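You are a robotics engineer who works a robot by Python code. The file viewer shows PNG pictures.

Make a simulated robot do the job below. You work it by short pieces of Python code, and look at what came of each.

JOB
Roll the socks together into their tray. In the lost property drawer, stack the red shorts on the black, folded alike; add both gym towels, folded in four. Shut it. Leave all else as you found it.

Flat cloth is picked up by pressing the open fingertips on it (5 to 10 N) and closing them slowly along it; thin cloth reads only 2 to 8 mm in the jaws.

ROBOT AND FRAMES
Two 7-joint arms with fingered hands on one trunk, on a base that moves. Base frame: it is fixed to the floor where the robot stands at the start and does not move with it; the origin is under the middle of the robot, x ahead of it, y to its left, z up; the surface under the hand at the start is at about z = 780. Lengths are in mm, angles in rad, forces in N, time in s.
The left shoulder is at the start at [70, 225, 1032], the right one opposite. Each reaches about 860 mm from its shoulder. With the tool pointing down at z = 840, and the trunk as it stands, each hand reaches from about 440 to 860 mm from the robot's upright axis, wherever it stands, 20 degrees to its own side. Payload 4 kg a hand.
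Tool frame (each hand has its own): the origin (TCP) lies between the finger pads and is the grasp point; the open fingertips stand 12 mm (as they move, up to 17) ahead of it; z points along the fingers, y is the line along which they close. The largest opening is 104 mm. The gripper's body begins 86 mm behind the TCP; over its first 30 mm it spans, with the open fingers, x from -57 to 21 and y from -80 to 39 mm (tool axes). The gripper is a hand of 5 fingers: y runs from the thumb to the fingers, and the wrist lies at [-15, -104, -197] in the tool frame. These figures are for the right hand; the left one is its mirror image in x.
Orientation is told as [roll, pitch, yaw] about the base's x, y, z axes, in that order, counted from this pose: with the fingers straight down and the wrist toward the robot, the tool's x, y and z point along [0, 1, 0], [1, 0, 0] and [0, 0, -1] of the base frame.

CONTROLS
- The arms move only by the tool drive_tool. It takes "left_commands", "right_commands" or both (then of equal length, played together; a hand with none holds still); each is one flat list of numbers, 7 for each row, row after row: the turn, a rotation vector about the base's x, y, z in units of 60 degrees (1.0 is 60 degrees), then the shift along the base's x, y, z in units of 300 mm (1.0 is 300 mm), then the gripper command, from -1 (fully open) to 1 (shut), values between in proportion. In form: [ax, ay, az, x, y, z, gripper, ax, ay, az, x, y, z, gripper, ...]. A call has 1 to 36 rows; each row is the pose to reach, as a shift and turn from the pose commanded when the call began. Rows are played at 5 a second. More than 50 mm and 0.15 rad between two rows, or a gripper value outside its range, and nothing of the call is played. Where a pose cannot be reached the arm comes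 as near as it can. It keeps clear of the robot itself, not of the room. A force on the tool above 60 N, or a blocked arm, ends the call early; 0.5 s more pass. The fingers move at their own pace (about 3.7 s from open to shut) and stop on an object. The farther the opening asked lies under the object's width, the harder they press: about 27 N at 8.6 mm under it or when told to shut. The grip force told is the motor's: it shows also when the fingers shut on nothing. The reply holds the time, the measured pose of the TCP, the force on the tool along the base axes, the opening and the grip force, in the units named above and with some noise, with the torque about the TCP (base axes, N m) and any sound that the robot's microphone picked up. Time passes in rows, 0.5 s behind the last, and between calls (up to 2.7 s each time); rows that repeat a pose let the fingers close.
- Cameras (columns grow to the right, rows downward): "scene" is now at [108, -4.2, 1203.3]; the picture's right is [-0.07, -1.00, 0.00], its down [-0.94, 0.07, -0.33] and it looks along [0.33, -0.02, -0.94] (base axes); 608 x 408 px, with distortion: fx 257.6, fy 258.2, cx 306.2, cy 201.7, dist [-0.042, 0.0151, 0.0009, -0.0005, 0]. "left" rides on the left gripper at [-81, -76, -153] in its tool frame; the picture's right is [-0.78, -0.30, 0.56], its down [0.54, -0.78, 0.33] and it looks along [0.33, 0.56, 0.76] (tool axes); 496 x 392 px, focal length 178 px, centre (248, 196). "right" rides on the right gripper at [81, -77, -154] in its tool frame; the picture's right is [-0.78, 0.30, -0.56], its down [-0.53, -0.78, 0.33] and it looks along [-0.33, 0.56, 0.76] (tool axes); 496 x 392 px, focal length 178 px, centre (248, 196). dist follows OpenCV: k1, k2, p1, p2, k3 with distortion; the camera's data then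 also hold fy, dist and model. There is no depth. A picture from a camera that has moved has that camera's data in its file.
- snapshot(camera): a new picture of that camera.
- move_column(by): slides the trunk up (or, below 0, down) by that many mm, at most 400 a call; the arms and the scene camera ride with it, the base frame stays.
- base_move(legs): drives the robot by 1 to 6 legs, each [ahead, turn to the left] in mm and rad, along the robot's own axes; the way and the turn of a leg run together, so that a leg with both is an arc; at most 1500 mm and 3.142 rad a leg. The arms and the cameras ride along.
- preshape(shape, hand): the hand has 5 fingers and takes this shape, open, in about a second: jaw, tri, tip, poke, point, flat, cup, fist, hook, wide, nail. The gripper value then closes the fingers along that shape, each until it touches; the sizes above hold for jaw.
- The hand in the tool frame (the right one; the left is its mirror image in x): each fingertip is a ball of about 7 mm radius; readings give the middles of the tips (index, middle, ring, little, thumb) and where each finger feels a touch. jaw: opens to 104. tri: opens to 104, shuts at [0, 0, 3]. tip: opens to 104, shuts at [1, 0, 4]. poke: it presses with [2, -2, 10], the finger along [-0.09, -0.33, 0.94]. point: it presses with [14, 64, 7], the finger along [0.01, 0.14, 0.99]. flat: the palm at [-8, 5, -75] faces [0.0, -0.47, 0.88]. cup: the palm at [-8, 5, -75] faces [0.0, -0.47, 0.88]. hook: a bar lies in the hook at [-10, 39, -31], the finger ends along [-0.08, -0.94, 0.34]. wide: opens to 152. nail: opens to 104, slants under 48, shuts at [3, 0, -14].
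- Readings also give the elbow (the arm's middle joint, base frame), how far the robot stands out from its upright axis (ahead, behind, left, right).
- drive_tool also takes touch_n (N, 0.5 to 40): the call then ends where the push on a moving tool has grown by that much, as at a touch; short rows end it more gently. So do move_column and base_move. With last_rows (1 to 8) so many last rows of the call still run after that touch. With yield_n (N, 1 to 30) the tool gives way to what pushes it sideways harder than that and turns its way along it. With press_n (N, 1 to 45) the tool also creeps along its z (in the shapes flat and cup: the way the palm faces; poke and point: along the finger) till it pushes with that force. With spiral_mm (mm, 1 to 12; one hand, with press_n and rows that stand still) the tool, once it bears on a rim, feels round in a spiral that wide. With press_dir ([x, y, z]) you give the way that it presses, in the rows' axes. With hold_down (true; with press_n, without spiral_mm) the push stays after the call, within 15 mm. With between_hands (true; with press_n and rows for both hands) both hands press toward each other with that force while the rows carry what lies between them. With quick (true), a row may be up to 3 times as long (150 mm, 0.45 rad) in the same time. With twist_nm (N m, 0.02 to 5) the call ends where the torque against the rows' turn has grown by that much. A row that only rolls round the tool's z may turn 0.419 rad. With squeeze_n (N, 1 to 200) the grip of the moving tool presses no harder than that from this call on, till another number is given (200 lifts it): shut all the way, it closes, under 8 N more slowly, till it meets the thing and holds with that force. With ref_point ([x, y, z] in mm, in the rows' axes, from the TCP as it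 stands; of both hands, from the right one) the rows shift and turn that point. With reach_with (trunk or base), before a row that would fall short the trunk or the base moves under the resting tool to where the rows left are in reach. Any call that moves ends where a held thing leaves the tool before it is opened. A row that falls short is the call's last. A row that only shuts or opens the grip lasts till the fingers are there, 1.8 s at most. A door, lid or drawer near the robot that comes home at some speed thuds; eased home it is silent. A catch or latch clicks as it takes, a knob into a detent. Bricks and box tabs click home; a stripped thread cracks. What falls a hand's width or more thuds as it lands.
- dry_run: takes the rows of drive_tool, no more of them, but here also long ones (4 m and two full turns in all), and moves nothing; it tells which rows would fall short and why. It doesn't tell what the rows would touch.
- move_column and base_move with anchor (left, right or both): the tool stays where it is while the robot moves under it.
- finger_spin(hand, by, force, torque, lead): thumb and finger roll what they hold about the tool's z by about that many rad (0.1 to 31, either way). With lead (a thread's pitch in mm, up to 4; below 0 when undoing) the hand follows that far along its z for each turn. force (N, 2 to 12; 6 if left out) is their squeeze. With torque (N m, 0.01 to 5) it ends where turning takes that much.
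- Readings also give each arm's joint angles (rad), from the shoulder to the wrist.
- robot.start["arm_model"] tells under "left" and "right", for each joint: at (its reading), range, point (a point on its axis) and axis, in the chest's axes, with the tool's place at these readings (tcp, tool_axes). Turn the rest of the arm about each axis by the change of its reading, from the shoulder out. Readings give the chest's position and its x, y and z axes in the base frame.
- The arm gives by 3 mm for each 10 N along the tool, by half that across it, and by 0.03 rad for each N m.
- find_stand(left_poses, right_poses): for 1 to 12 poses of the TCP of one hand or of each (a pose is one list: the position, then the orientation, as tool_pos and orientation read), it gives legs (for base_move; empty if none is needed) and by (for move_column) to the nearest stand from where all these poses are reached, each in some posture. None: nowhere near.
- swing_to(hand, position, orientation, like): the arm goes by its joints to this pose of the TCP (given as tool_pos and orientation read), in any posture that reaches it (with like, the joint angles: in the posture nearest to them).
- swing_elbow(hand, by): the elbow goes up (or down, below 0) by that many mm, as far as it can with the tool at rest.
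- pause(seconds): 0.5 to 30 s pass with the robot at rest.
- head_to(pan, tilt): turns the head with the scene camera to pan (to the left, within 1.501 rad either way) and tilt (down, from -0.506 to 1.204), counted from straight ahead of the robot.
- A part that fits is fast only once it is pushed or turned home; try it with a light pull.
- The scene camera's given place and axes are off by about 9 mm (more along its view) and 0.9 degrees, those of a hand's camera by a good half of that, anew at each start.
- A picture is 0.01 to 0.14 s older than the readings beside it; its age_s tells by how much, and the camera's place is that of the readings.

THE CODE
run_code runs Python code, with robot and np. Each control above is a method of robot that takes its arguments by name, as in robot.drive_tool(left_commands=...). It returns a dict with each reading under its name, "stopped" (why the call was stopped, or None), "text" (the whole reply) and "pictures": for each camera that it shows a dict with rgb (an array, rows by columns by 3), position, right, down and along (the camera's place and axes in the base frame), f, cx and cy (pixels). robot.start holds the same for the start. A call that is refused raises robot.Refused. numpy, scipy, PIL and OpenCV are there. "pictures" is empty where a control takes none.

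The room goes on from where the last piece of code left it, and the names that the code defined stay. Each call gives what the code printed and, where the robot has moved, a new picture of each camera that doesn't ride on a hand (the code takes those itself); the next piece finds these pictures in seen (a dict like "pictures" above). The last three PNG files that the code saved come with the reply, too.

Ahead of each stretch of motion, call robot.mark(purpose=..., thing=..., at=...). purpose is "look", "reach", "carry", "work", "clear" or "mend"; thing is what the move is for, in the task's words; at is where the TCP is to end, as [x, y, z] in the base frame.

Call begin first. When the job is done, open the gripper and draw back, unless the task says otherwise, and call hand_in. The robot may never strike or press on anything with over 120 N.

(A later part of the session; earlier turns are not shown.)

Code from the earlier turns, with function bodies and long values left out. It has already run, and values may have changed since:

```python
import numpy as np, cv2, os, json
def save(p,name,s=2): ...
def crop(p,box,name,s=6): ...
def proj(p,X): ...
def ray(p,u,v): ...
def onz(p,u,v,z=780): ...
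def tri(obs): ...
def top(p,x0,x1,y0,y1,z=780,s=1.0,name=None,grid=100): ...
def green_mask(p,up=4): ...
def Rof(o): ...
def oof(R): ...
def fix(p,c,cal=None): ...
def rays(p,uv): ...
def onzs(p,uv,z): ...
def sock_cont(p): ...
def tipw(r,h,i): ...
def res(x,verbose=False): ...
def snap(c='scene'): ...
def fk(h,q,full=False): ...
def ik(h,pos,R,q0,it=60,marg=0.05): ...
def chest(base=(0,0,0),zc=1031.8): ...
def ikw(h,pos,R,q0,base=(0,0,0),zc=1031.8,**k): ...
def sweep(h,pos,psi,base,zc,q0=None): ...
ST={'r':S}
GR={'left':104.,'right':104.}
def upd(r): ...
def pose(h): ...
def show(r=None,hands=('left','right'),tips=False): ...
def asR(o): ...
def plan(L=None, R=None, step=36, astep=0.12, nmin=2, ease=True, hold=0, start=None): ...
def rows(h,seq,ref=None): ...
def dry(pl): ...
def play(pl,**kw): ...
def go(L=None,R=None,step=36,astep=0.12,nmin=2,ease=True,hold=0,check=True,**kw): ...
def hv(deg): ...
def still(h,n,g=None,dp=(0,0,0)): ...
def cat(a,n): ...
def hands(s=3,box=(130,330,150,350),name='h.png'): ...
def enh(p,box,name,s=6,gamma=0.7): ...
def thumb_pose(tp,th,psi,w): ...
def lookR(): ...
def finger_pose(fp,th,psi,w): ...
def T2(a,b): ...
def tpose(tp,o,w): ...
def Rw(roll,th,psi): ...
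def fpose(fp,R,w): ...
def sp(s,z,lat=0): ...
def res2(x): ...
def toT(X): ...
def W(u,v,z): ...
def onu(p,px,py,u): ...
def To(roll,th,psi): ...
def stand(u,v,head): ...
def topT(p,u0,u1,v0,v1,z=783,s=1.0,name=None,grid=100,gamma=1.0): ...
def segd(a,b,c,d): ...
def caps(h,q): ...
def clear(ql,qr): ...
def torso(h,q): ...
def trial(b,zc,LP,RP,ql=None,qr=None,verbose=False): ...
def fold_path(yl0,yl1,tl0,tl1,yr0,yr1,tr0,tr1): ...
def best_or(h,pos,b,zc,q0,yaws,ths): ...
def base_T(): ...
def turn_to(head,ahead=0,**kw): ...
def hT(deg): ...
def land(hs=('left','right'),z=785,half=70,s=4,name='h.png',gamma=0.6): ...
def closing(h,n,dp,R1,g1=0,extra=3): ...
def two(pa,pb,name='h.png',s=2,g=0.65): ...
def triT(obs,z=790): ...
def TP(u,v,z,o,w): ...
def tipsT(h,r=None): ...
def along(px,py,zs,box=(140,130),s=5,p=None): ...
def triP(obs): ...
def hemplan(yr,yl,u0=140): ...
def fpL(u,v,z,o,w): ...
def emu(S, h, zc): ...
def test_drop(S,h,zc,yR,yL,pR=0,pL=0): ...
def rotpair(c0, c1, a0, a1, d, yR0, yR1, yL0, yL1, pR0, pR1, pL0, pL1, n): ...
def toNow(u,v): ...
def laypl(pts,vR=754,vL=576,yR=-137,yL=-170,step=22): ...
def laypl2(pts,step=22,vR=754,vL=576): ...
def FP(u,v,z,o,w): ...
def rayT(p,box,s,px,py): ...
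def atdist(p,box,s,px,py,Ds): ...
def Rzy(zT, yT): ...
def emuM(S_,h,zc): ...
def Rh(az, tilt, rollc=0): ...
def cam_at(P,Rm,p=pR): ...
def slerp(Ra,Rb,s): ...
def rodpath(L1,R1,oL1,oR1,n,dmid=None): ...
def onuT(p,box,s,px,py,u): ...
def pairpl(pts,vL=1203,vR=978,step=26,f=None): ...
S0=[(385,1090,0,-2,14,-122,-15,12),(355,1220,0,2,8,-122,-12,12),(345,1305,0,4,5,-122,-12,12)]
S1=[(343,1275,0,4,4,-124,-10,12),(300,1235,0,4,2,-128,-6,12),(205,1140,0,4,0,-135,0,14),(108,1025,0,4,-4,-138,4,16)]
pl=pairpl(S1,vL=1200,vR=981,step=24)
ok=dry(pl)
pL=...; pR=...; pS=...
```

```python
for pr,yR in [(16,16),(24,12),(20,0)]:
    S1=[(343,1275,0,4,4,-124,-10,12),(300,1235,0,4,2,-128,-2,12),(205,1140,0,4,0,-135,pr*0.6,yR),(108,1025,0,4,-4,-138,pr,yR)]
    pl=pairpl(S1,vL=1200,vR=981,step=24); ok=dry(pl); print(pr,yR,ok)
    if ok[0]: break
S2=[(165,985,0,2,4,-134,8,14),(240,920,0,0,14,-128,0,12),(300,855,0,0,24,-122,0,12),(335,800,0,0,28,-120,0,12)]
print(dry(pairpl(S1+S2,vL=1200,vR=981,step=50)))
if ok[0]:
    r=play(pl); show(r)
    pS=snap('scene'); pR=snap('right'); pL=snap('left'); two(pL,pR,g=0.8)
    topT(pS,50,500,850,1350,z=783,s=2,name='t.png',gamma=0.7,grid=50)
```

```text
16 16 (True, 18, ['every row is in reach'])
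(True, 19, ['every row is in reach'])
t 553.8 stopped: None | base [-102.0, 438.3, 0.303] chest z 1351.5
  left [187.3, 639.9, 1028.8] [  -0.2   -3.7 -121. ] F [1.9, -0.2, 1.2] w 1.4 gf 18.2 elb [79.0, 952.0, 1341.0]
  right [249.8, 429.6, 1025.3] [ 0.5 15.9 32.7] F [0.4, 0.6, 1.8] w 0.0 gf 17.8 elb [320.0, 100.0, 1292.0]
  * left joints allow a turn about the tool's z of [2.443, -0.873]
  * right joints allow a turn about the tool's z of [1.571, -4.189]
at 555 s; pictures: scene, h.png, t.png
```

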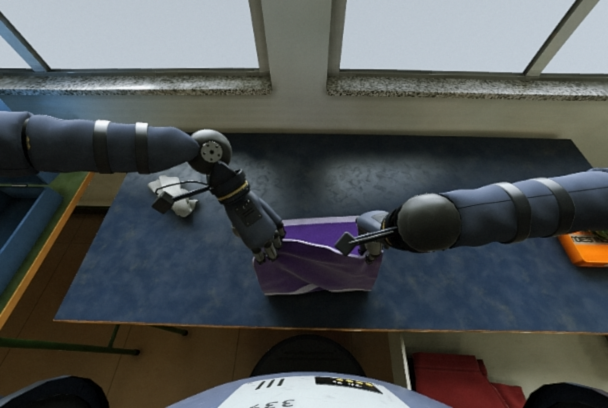

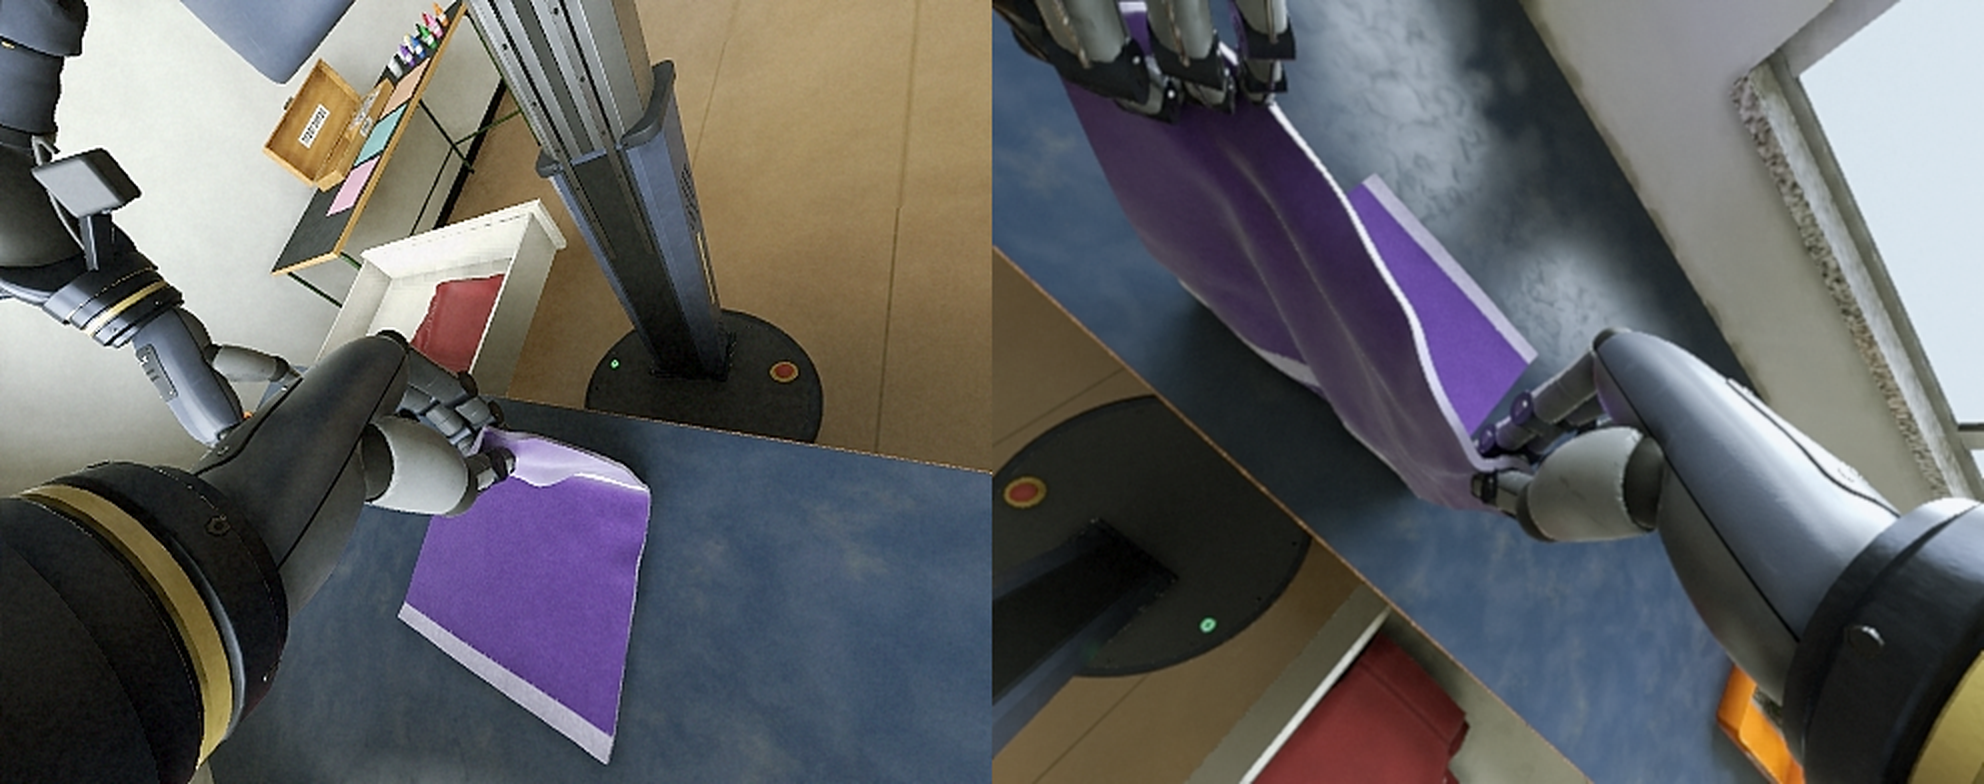

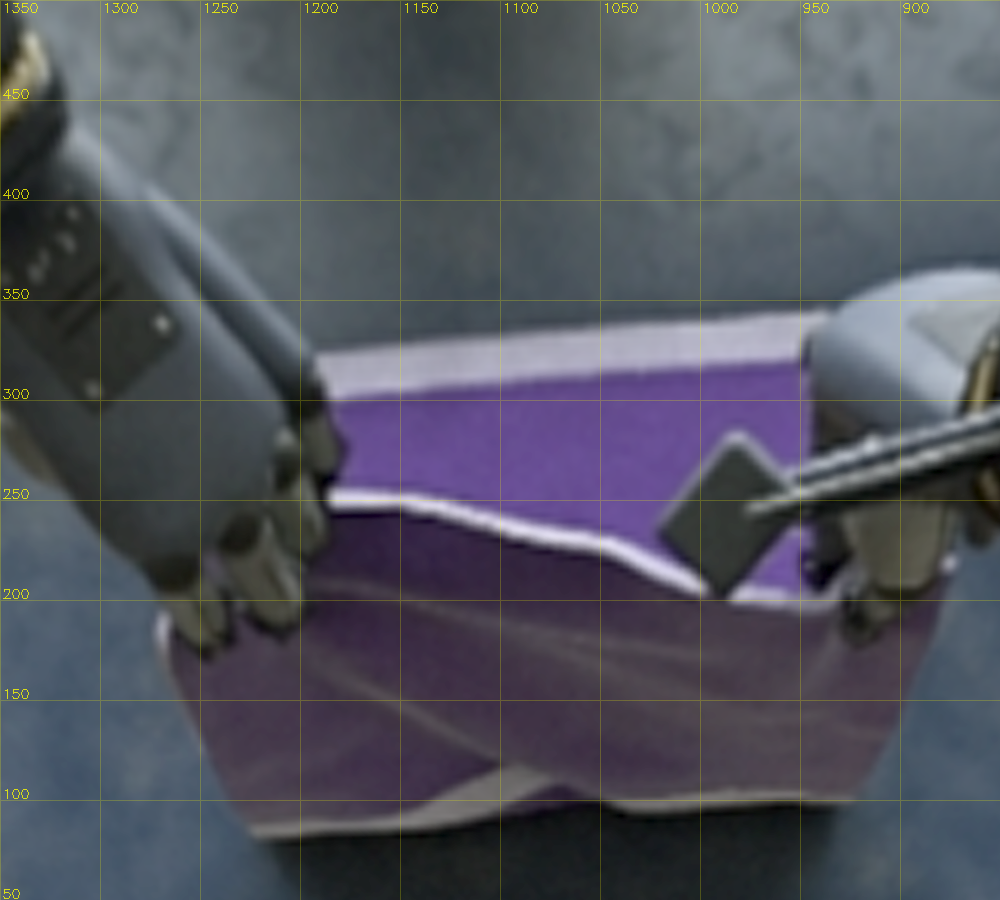

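```python
for p,a,b in [(pL,(607,765),(399,615)),(pR,(1375-992,174),(1537-992,358))]:
    print([np.round(toT(onz(p,x/2-0.5,y/2-0.5,784))[:2]) for x,y in (a,b)])
topT(pL,50,420,880,1300,z=784,s=2,name='t.png',gamma=0.9,grid=50)
print(tipsT('left'),tipsT('right'))
enh(pL,(210,190,290,260),'h.png',10,1.2); enh(pR,(210,190,300,280),'h2.png',9,0.6)
```

```text
[array([ 316., 1232.]), array([339., 928.])]
[array([ 314., 1237.]), array([335., 935.])]
[[94.8, 1200.0, 1024.7], [110.2, 1187.1, 1025.6], [125.8, 1180.7, 1029.2], [132.7, 1166.0, 1041.4], [108.1, 1205.4, 1027.0]] [[105.6, 990.3, 1021.1], [110.2, 970.6, 1019.4], [113.9, 953.1, 1025.6], [123.5, 941.5, 1035.4], [98.8, 978.7, 1024.3]]
at 555 s; pictures: t.png, h.png, h2.png
```

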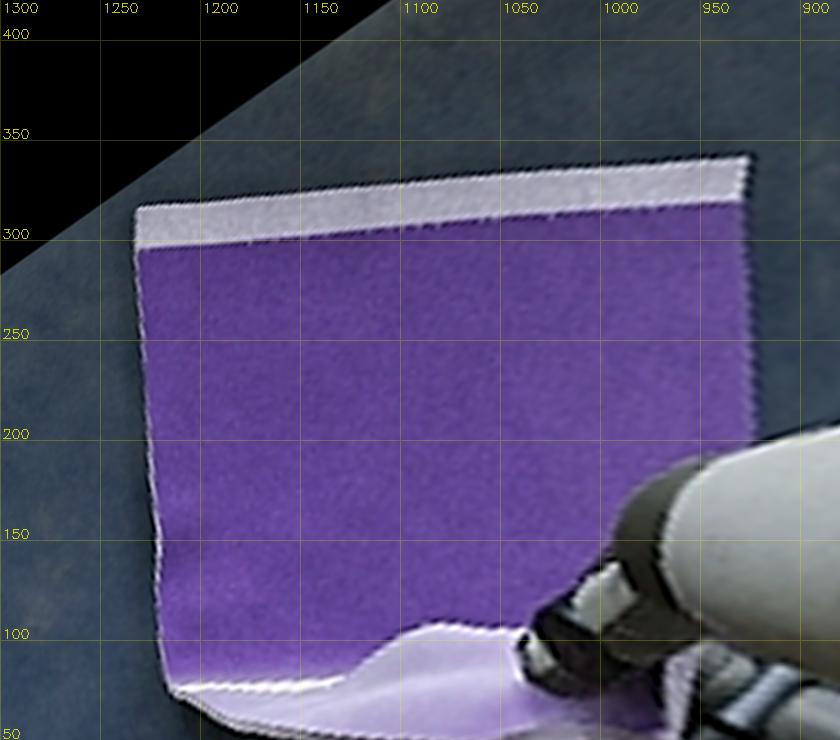

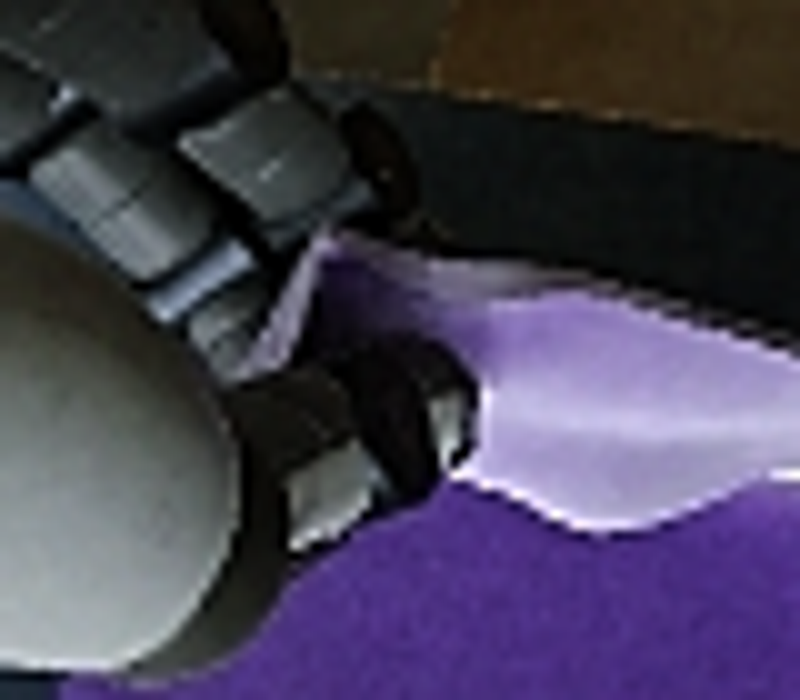

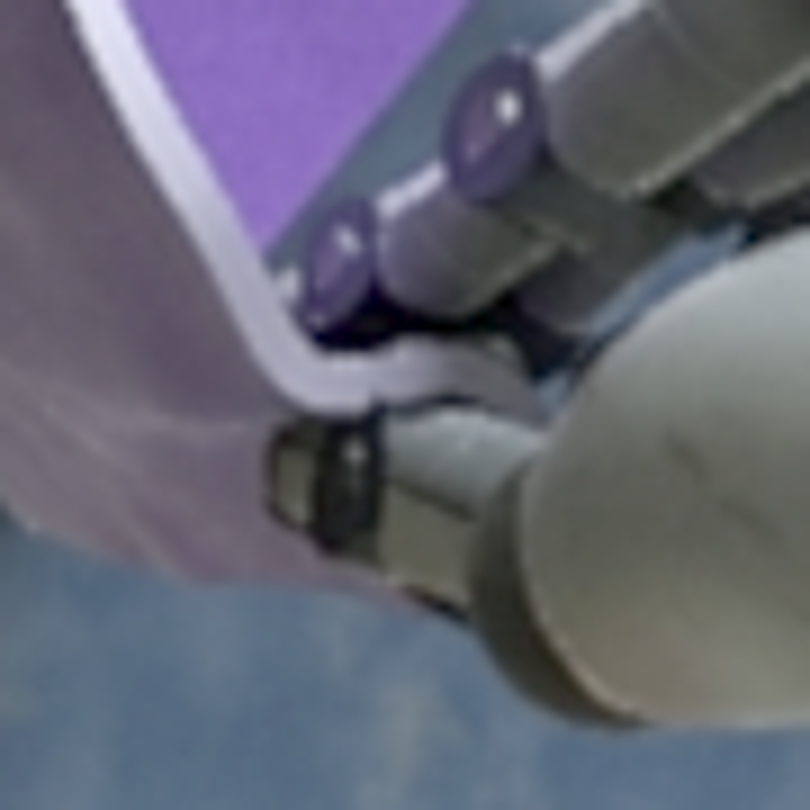

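```python
def finpl(pl_,yL,pr,f=None,step=24):
    f=f or (lambda u,v,z,M,w:(W(u,v,z),M,w))
    L=[f(150,1199,988,To(0,-4,-138),0),f(215,1200,922,To(0,(pl_-4)/2,(yL-138)/2),0),f(268,1201,855,To(0,pl_,yL),0),f(294,1202,803,To(0,pl_,yL),0)]
    R=[f(160,979,988,To(0,16,16),0),f(230,979,922,To(0,(16+pr)/2,14),0),f(284,980,855,To(0,pr,12),0),f(311,981,803,To(0,pr,12),0)]
    return plan(L=L,R=R,step=step)
for zc in (1351,1200,1140):
    for pl_,yL,pr in [(-15,-140,20),(-5,-135,20),(5,-135,20)]:
        ok=dry(finpl(pl_,yL,pr,emuM(base_T()[:2],base_T()[2],zc),40)); print(zc,pl_,yL,pr,ok[0],ok[2][0][:120])
```

```text
1351 -15 -140 20 False left hand would fall short: row 8, 9, 10 (row 8: the arm is stretched; short by 17.0 mm and 0.017 rad; the last pose is 
1351 -5 -135 20 False left hand would fall short: row 9, 10 (row 9: the arm is stretched; short by 7.0 mm and 0.0 rad; the last pose is in rea
1351 5 -135 20 True every row is in reach
1200 -15 -140 20 True every row is in reach
1200 -5 -135 20 True every row is in reach
1200 5 -135 20 True every row is in reach
1140 -15 -140 20 True every row is in reach
1140 -5 -135 20 True every row is in reach
1140 5 -135 20 True every row is in reach
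at 555 s; pictures: scene
```

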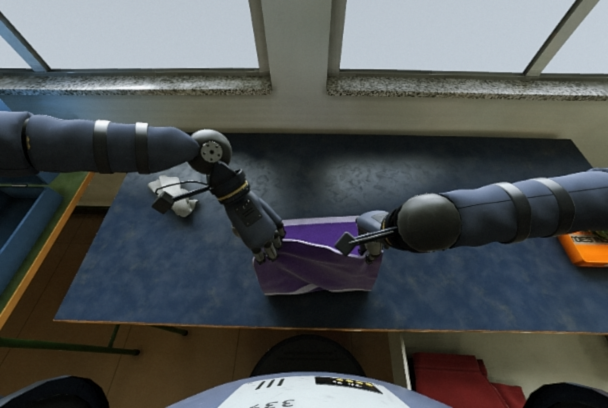

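```python
r=go(L=[(W(150,1199,988),To(0,-4,-138),0),(W(215,1200,922),To(0,-9,-139),0)],R=[(W(160,979,988),To(0,16,16),0),(W(230,979,922),To(0,18,14),0)],step=24)
r=robot.move_column(by=-190,anchor='both'); upd(r); show(r)
r=go(L=[(W(268,1201,855),To(0,-15,-140),0),(W(293,1202,804),To(0,-15,-140),0)],R=[(W(284,980,855),To(0,20,12),0),(W(311,981,804),To(0,20,12),0)],step=20); show(r)
pS=snap('scene'); pR=snap('right'); pL=snap('left'); two(pL,pR,g=0.8)
topT(pS,30,430,850,1350,z=787,s=2,name='t.png',gamma=0.7,grid=50)
```

```text
t 560.2 stopped: None | base [-102.0, 438.3, 0.303] chest z 1162.4
  left [291.2, 670.7, 923.0] [   0.    -9.2 -122.6] F [1.3, -1.0, 0.1] w 1.4 gf 17.9 elb [112.9, 926.0, 1171.0]
  right [369.2, 463.0, 923.5] [-0.2 18.1 30.6] F [-1.2, 1.8, 1.0] w 0.0 gf 17.9 elb [336.0, 122.0, 1165.0]
t 562.4 stopped: None | base [-102.0, 438.3, 0.303] chest z 1161.4
  left [364.7, 694.4, 804.1] [   0.2  -14.9 -123.5] F [0.9, -0.3, 2.4] w 1.4 gf 17.5 elb [172.0, 841.0, 1081.0]
  right [445.4, 487.9, 802.8] [-0.2 20.1 28.5] F [-1.1, 0.6, 2.1] w 0.0 gf 18.0 elb [347.0, 172.0, 1106.0]
  * left joints allow a turn about the tool's z of [1.047, -1.745]
  * right joints allow a turn about the tool's z of [2.269, -1.92]
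at 562 s; pictures: scene, h.png, t.png
```

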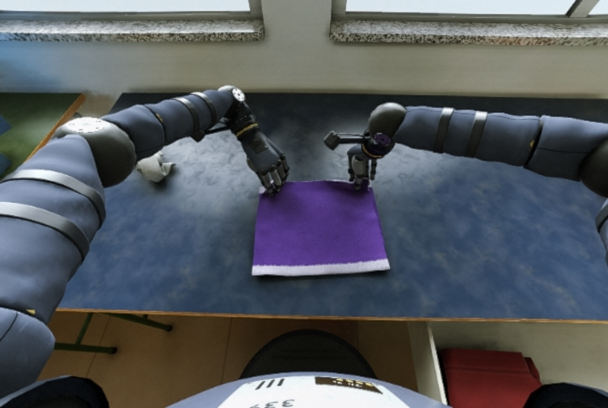

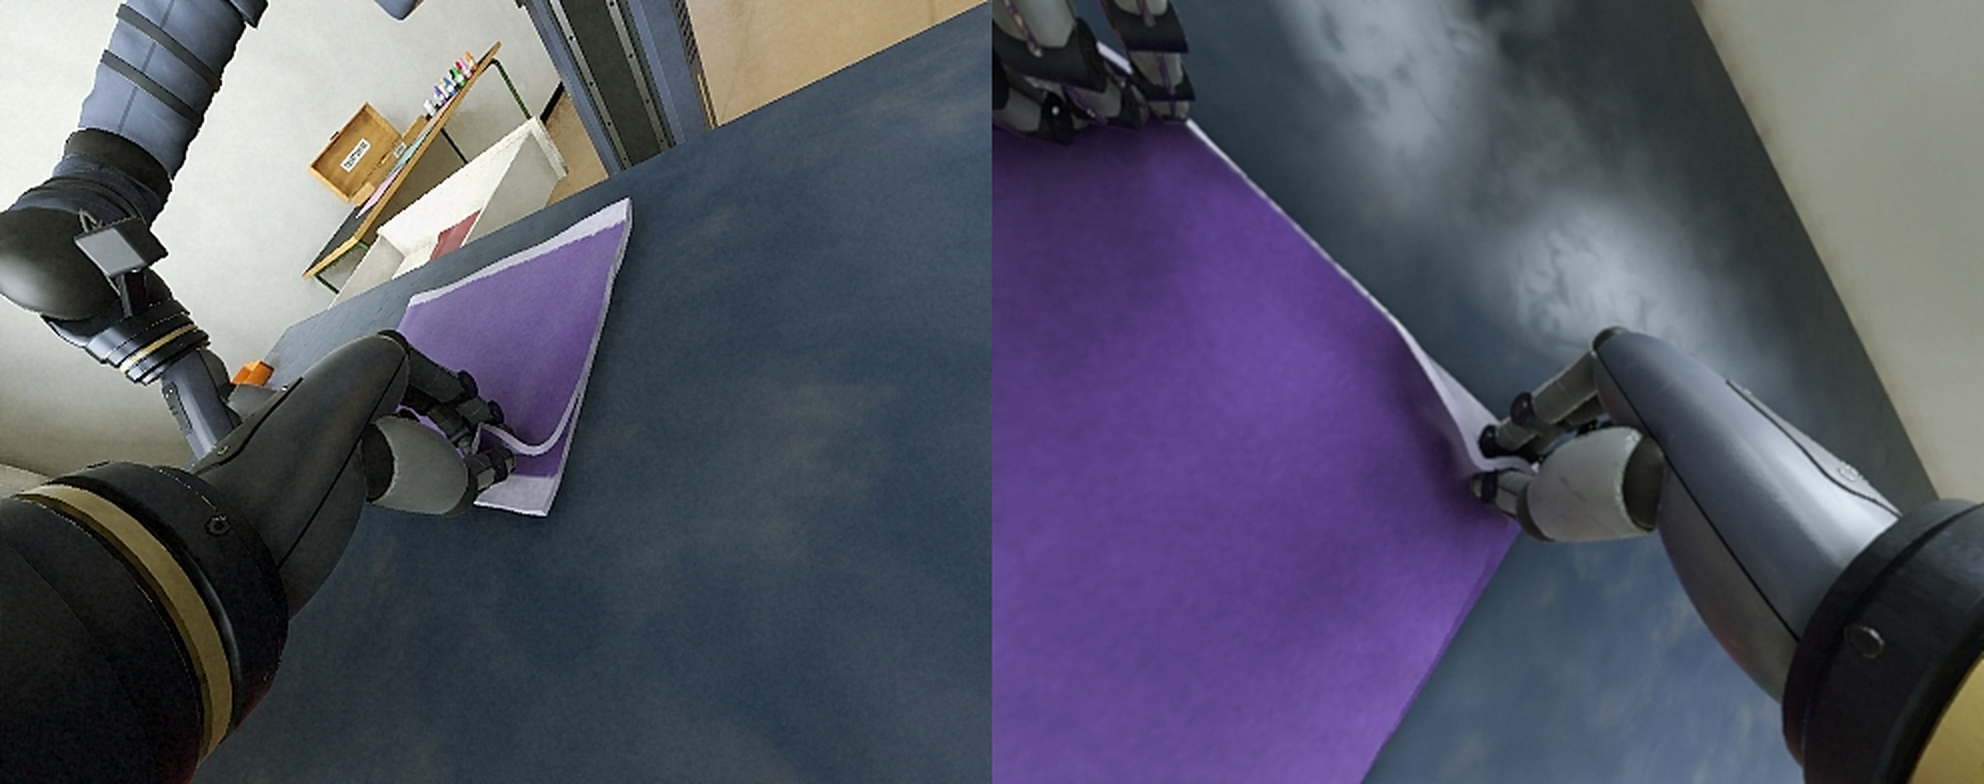

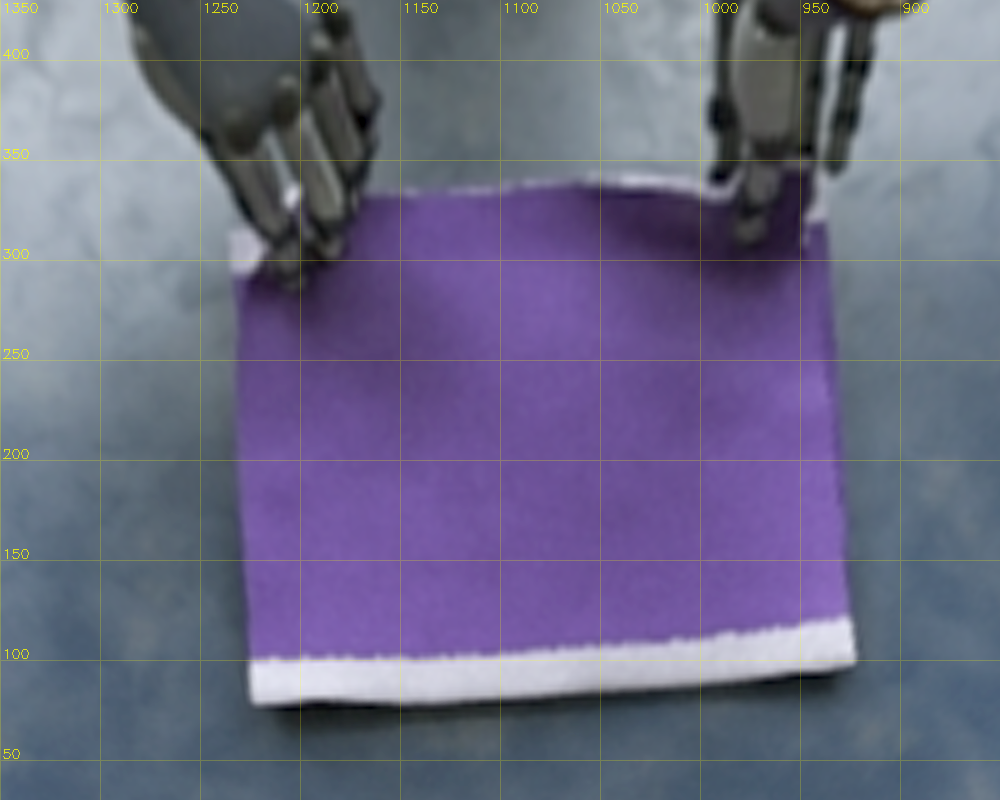

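```python
robot.mark(purpose="clear",thing="purple gym towel",at=[float(a) for a in W(325,981,860)])
oL=To(0,-15,-140); oR=To(0,20,12)
r=play({'left':[(W(294+2.2*i,1202+1.2*i,804+1.2*i),oL,40) for i in range(6)],'right':[(W(312+2.5*i,981+0.4*i,804+1.5*i),oR,40) for i in range(6)]})
r=go(L=[(W(312,1210,850),To(0,-12,-135),52),(W(300,1190,890),To(0,-6,-110),66)],R=[(W(330,983,850),To(0,15,16),52),(W(270,975,890),To(0,4,45),66)],step=24); show(r)
pS=snap('scene'); pR=snap('right'); pL=snap('left')
topT(pS,30,430,850,1350,z=787,s=2,name='t.png',gamma=0.7,grid=50)
def test_sag(S_,h,zc,vl,vr,u0,u1,yl=-170,yr=-10,pl_=0,pr=0):
    f=emuM(S_,h,zc)
    L=[(W(290,1085,900),To(0,0,-86),20),f(u0,vl,800,To(0,pl_,yl),20),f(u0,vl,745,To(0,pl_,yl),20),f(u1,vl,655,To(0,pl_,yl),20)]
    R=[(W(120,1075,900),To(0,0,94),20),f(u0,vr,800,To(0,pr,yr),20),f(u0,vr,745,To(0,pr,yr),20),f(u1,vr,655,To(0,pr,yr),20)]
    ok=dry(plan(L=L,R=R,step=60,astep=0.3,ease=False)); print(S_,h,zc,vl,vr,u0,u1,yl,yr,pl_,ok[0],ok[1],ok[2][0][:130])
for S_,zc in [((-260,985),1020),((-260,1020),1020),((-228,1090),960)]:
    for yl,pl_ in [(-170,0),(-150,-15),(-135,-25)]:
        test_sag(S_,-90,zc,290,460,-250,-140,yl,-15,pl_,0)
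```

```text
t 566.2 stopped: None | base [-102.0, 438.3, 0.303] chest z 1160.8
  left [374.4, 685.6, 890.2] [ -0.2  -5.7 -92.9] F [0.9, -0.9, 2.1] w 63.5 gf 0.0 elb [118.0, 922.0, 1154.0]
  right [407.5, 470.2, 890.0] [-0.6  4.  61.8] F [0.1, 0.2, 1.0] w 65.8 gf 0.1 elb [315.0, 82.0, 1136.0]
  * left joints allow a turn about the tool's z of [1.92, -1.047]
  * right joints allow a turn about the tool's z of [2.618, -3.316]
(-260, 985) -90 1020 290 460 -250 -140 -170 -15 0 False 22 left hand would fall short: row 22 (row 22: the arm is stretched; short by 33.0 mm and 0.0 rad; the last pose is in reach with the
(-260, 985) -90 1020 290 460 -250 -140 -150 -15 -15 True 22 every row is in reach
(-260, 985) -90 1020 290 460 -250 -140 -135 -15 -25 True 24 every row is in reach
(-260, 1020) -90 1020 290 460 -250 -140 -170 -15 0 False 24 left hand would fall short: row 17, 18, 19, 20, 21, 22, 23, 24 (row 17: the arm is stretched; short by 24.0 mm and 0.017 rad; no c
(-260, 1020) -90 1020 290 460 -250 -140 -150 -15 -15 True 24 every row is in reach
(-260, 1020) -90 1020 290 460 -250 -140 -135 -15 -25 True 24 every row is in reach
(-228, 1090) -90 960 290 460 -250 -140 -170 -15 0 False 26 left hand would fall short: row 17, 18, 19, 20, 21, 22, 23, 24, 25, 26 (row 17: joint 4 at its end (1 is at the shoulder); short b
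(-228, 1090) -90 960 290 460 -250 -140 -150 -15 -15 False 26 left hand would fall short: row 18, 19, 20, 21, 22, 23, 24, 25, 26 (row 18: the arm is stretched; short by 32.0 mm and 0.052 rad; 
(-228, 1090) -90 960 290 460 -250 -140 -135 -15 -25 True 26 every row is in reach
at 566 s; pictures: scene, t.png
```

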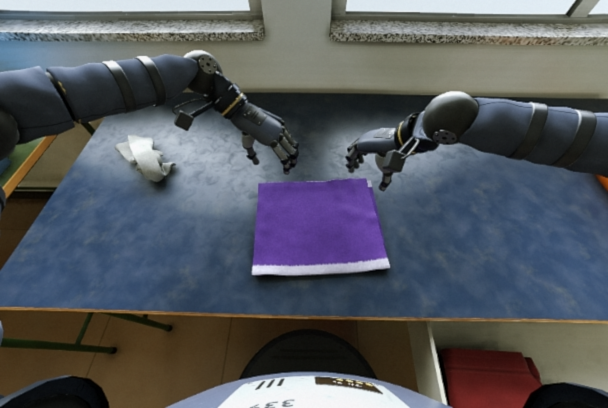

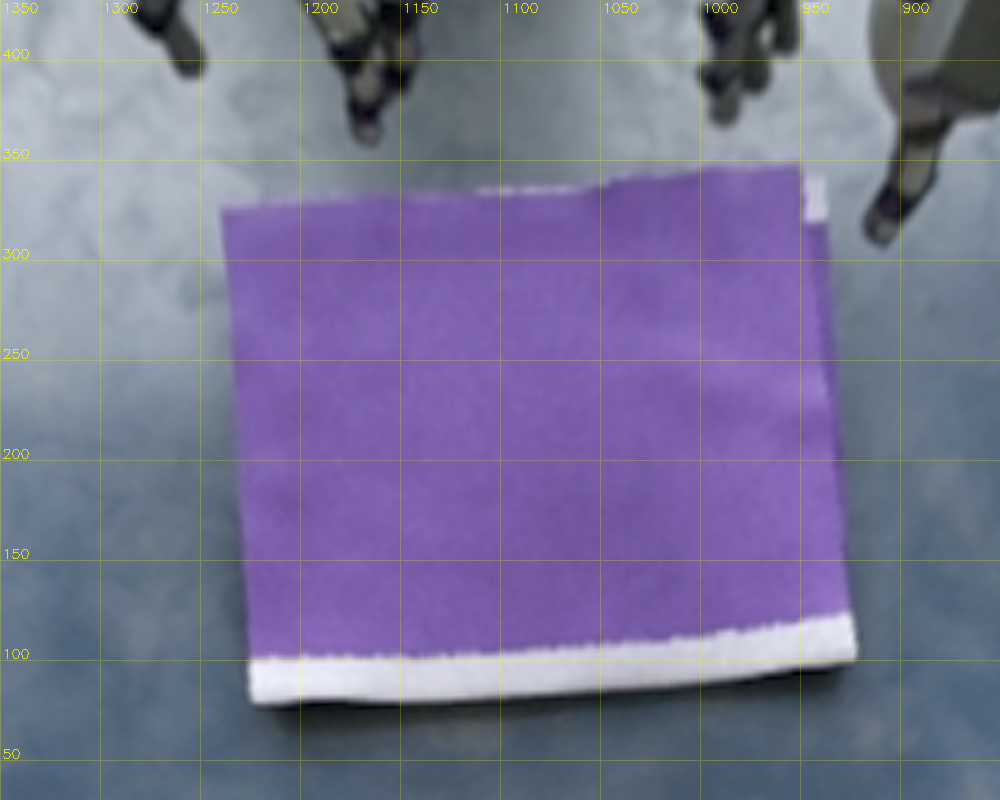

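```python
import inspect
p=snap('scene')
topT(p,-50,750,800,1800,783,1.0,'top.png',True,1.0)
```

```text
at 566 s; pictures: top.png
```

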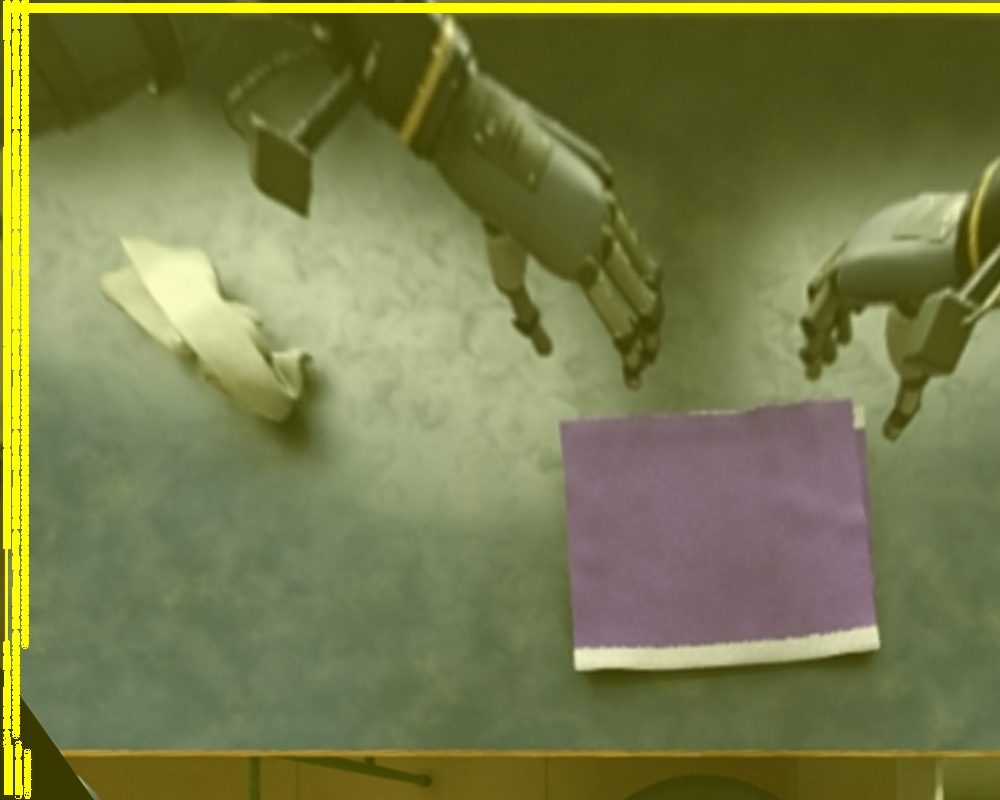

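```python
topT(p,-50,750,800,1800,783,1.0,'top.png',100,1.0)
save(p['rgb'],'raw.png',2)
print(GR, base_T()); show()
print(ST['r'].keys())
```

```text
{'left': np.float64(66.0), 'right': np.float64(66.0)} (np.float64(-227.7), np.float64(1089.9), np.float64(0.7))
t 566.2 stopped: None | base [-102.0, 438.3, 0.303] chest z 1160.8
  left [374.4, 685.6, 890.2] [ -0.2  -5.7 -92.9] F [0.9, -0.9, 2.1] w 63.5 gf 0.0 elb [118.0, 922.0, 1154.0]
  right [407.5, 470.2, 890.0] [-0.6  4.  61.8] F [0.1, 0.2, 1.0] w 65.8 gf 0.1 elb [315.0, 82.0, 1136.0]
  * left joints allow a turn about the tool's z of [1.92, -1.047]
  * right joints allow a turn about the tool's z of [2.618, -3.316]
dict_keys(['stopped', 'text', 'time_s', 'left_tool_pos', 'left_orientation', 'left_force', 'left_moment', 'left_grip_width', 'left_grip_force', 'left_shape', 'left_fingertips', 'left_joint angles', 'left_elbow', 'right_tool_pos', 'right_orientation', 'right_force', 'right_moment', 'right_grip_width', 'right_grip_force', 'right_shape', 'right_fingertips', 'right_joint angles', 'right_elbow', "left joints allow a turn about the tool's z of", "right joints allow a turn about the tool's z of", 'trunk travel left (down, up)', 'robot x, y, heading', 'stands out', 'chest position', 'chest axes', 'head pan, tilt', 'pictures'])
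at 566 s; pictures: top.png, raw.png
```

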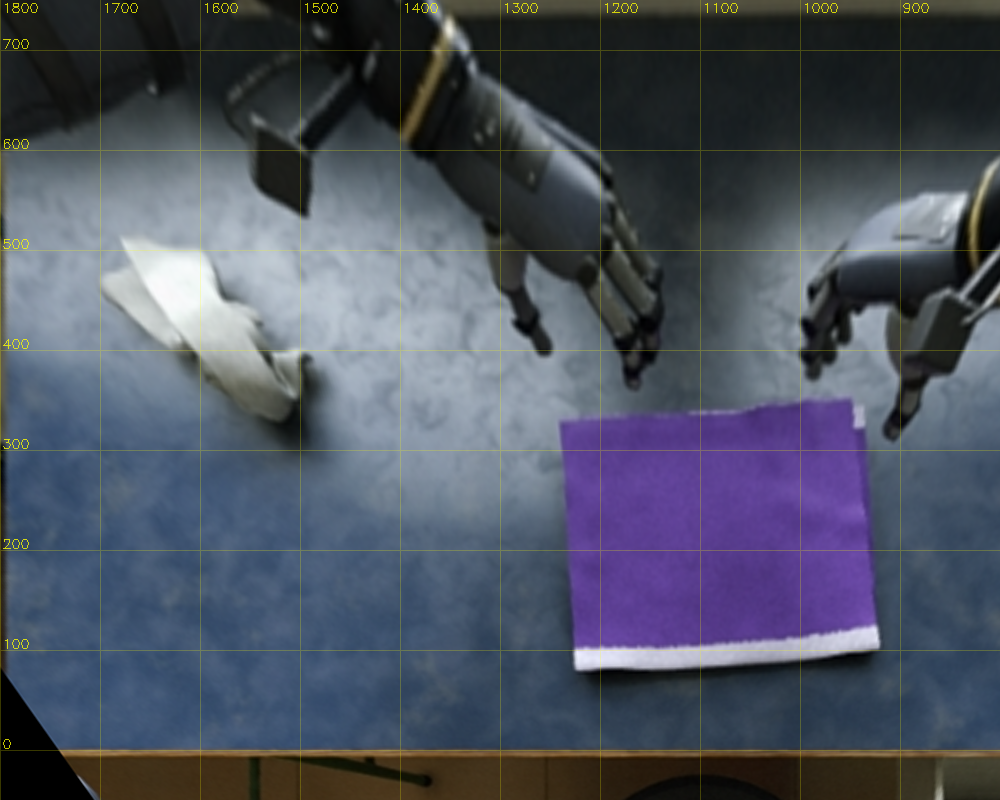

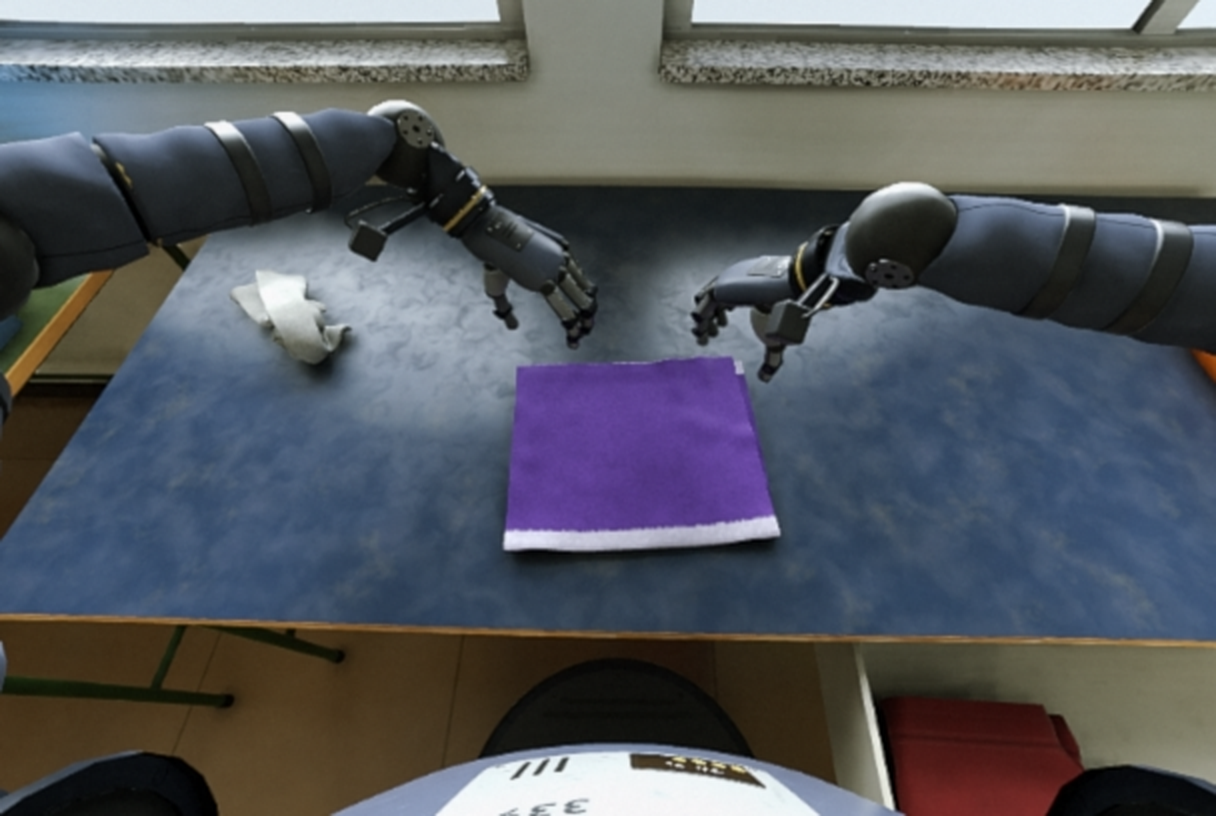

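```python
robot.mark(purpose='reach',thing='purple gym towel',at=[float(x) for x in W(120,1076,793)])
oL=To(0,-1.5,-86); oR=To(0,-1.5,94)
pl=plan(L=[(W(293,1110,850),To(0,-2,-90),70),(W(290,1088,815),oL,70),(W(290,1088,799),oL,70)],
        R=[(W(140,1050,855),To(0,0,86),70),(W(118,1076,815),oR,70),(W(118,1076,799),oR,70)],step=28)
ok,n,tx=dry(pl); print(ok,n,tx if not ok else '')
if ok:
    r=play(pl); show(r); print(tipsT('left')); print(tipsT('right'))
    p=snap('scene'); topT(p,0,450,850,1350,783,2.0,'top.png',50,0.9); hands()
```

```text
True 10 
t 568.6 stopped: None | base [-102.0, 438.3, 0.303] chest z 1161.6
  left [395.3, 584.1, 799.4] [  0.   -1.8 -69.6] F [1.7, 0.8, 2.0] w 67.6 gf 0.1 elb [164.0, 870.0, 1143.0]
  right [233.2, 523.9, 799.3] [  0.3  -1.5 110.4] F [-1.9, 0.3, 2.1] w 70.2 gf 0.1 elb [329.0, 132.0, 1082.0]
  * left joints allow a turn about the tool's z of [2.269, -0.349]
  * right joints allow a turn about the tool's z of [1.745, -3.316]
[[287.1, 1045.1, 796.9], [305.0, 1046.2, 796.7], [322.0, 1047.5, 800.7], [335.0, 1049.6, 813.4], [286.6, 1130.3, 795.1]]
[[108.9, 1117.0, 796.3], [126.7, 1117.8, 796.3], [143.3, 1119.6, 800.3], [158.4, 1122.7, 813.8], [120.5, 1032.3, 795.9]]
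Traceback (most recent call last):
  File "code194", line 8, in <module>
    p=snap('scene'); topT(p,0,450,850,1350,783,2.0,'top.png',50,0.9); hands()
                                                                      ~~~~~^^
  File "code12", line 5, in hands
    P['l']=snap('left');P['r']=snap('right'); a,b,c,d=box
    ~^^^^^
IndexError: only integers, slices (`:`), ellipsis (`...`), numpy.newaxis (`None`) and integer or boolean arrays are valid indices
at 569 s; pictures: scene, top.png
```

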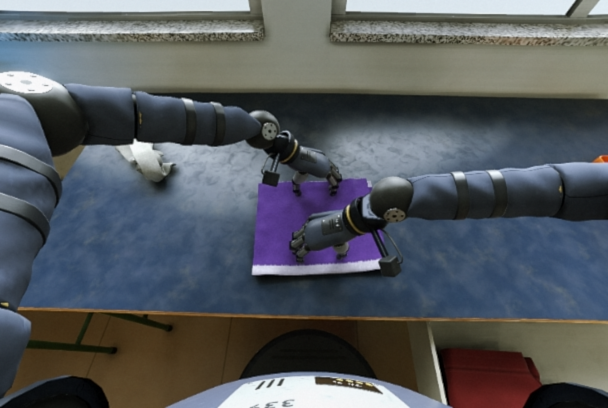

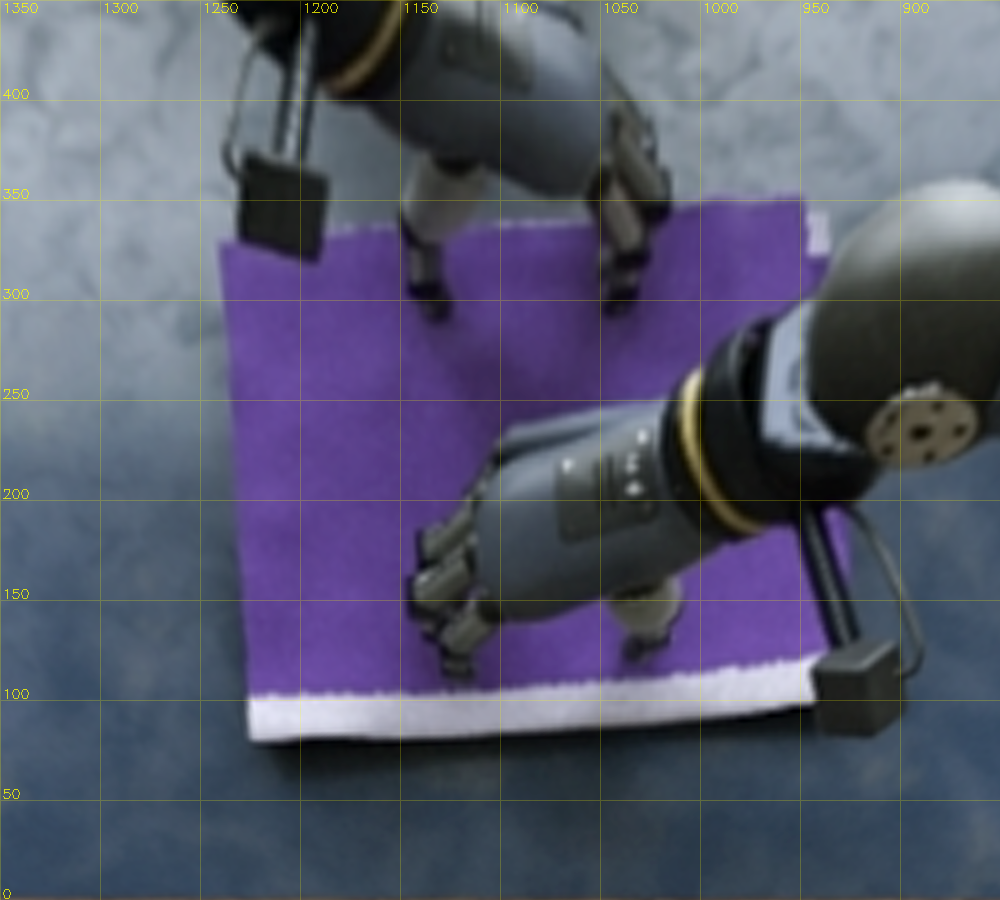

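```python
P={}
robot.mark(purpose='work',thing='purple gym towel',at=[float(x) for x in W(118,1076,792)])
r=play({'left':still('left',5,None,(0,0,-6)),'right':still('right',5,None,(0,0,-6))},press_n=8); show(r)
print(tipsT('left')); print(tipsT('right'))
pl={'left':closing('left',15,(0,0,0),To(0,-5,-86)),'right':closing('right',15,(0,0,0),To(0,-5,94))}
r=play(pl,press_n=8,squeeze_n=18); show(r)
print(tipsT('left')); print(tipsT('right'))
p=snap('scene'); topT(p,0,450,850,1350,783,2.0,'top.png',50,0.9); hands()
```

```text
t 570.1 stopped: None | base [-102.0, 438.3, 0.303] chest z 1161.6
  left [395.1, 584.1, 796.9] [  0.2  -1.5 -69.6] F [0.8, 0.8, 9.9] w 64.1 gf 2.2 elb [165.0, 868.0, 1142.0]
  right [232.8, 523.8, 796.3] [  0.   -1.3 110.3] F [0.4, -0.7, 10.7] w 69.0 gf 0.0 elb [329.0, 133.0, 1080.0]
  * left joints allow a turn about the tool's z of [2.269, -0.349]
  * right joints allow a turn about the tool's z of [1.92, -3.316]
[[286.6, 1049.0, 794.4], [303.7, 1049.6, 795.0], [320.2, 1055.6, 797.8], [335.0, 1054.6, 809.6], [288.3, 1127.1, 792.8]]
[[108.3, 1117.8, 794.4], [126.5, 1119.6, 793.3], [142.9, 1119.5, 797.4], [158.0, 1122.7, 810.9], [120.0, 1032.3, 793.0]]
t 574.2 stopped: None | base [-102.0, 438.3, 0.303] chest z 1161.5
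  left [394.8, 582.4, 796.5] [  0.2  -5.2 -69.5] F [-0.8, -2.5, 8.2] w 15.9 gf 18.2 elb [156.0, 879.0, 1127.0]
  right [233.5, 524.4, 795.4] [  0.2  -5.5 110.9] F [1.6, 2.2, 7.6] w 16.5 gf 18.1 elb [323.0, 121.0, 1076.0]
  * left_mean force [-0.37, -2.05, 8.59]
  * right_mean force [0.55, 1.22, 8.26]
  * left joints allow a turn about the tool's z of [2.269, -0.349]
  * right joints allow a turn about the tool's z of [1.92, -3.316]
[[284.8, 1070.6, 793.6], [301.5, 1070.9, 794.4], [318.8, 1076.1, 796.0], [333.5, 1077.1, 809.9], [288.5, 1092.9, 796.4]]
[[111.1, 1092.9, 793.4], [127.8, 1094.0, 794.2], [145.1, 1091.4, 796.4], [160.0, 1093.1, 808.8], [117.8, 1070.1, 794.6]]
at 574 s; pictures: scene, top.png, h.png
```

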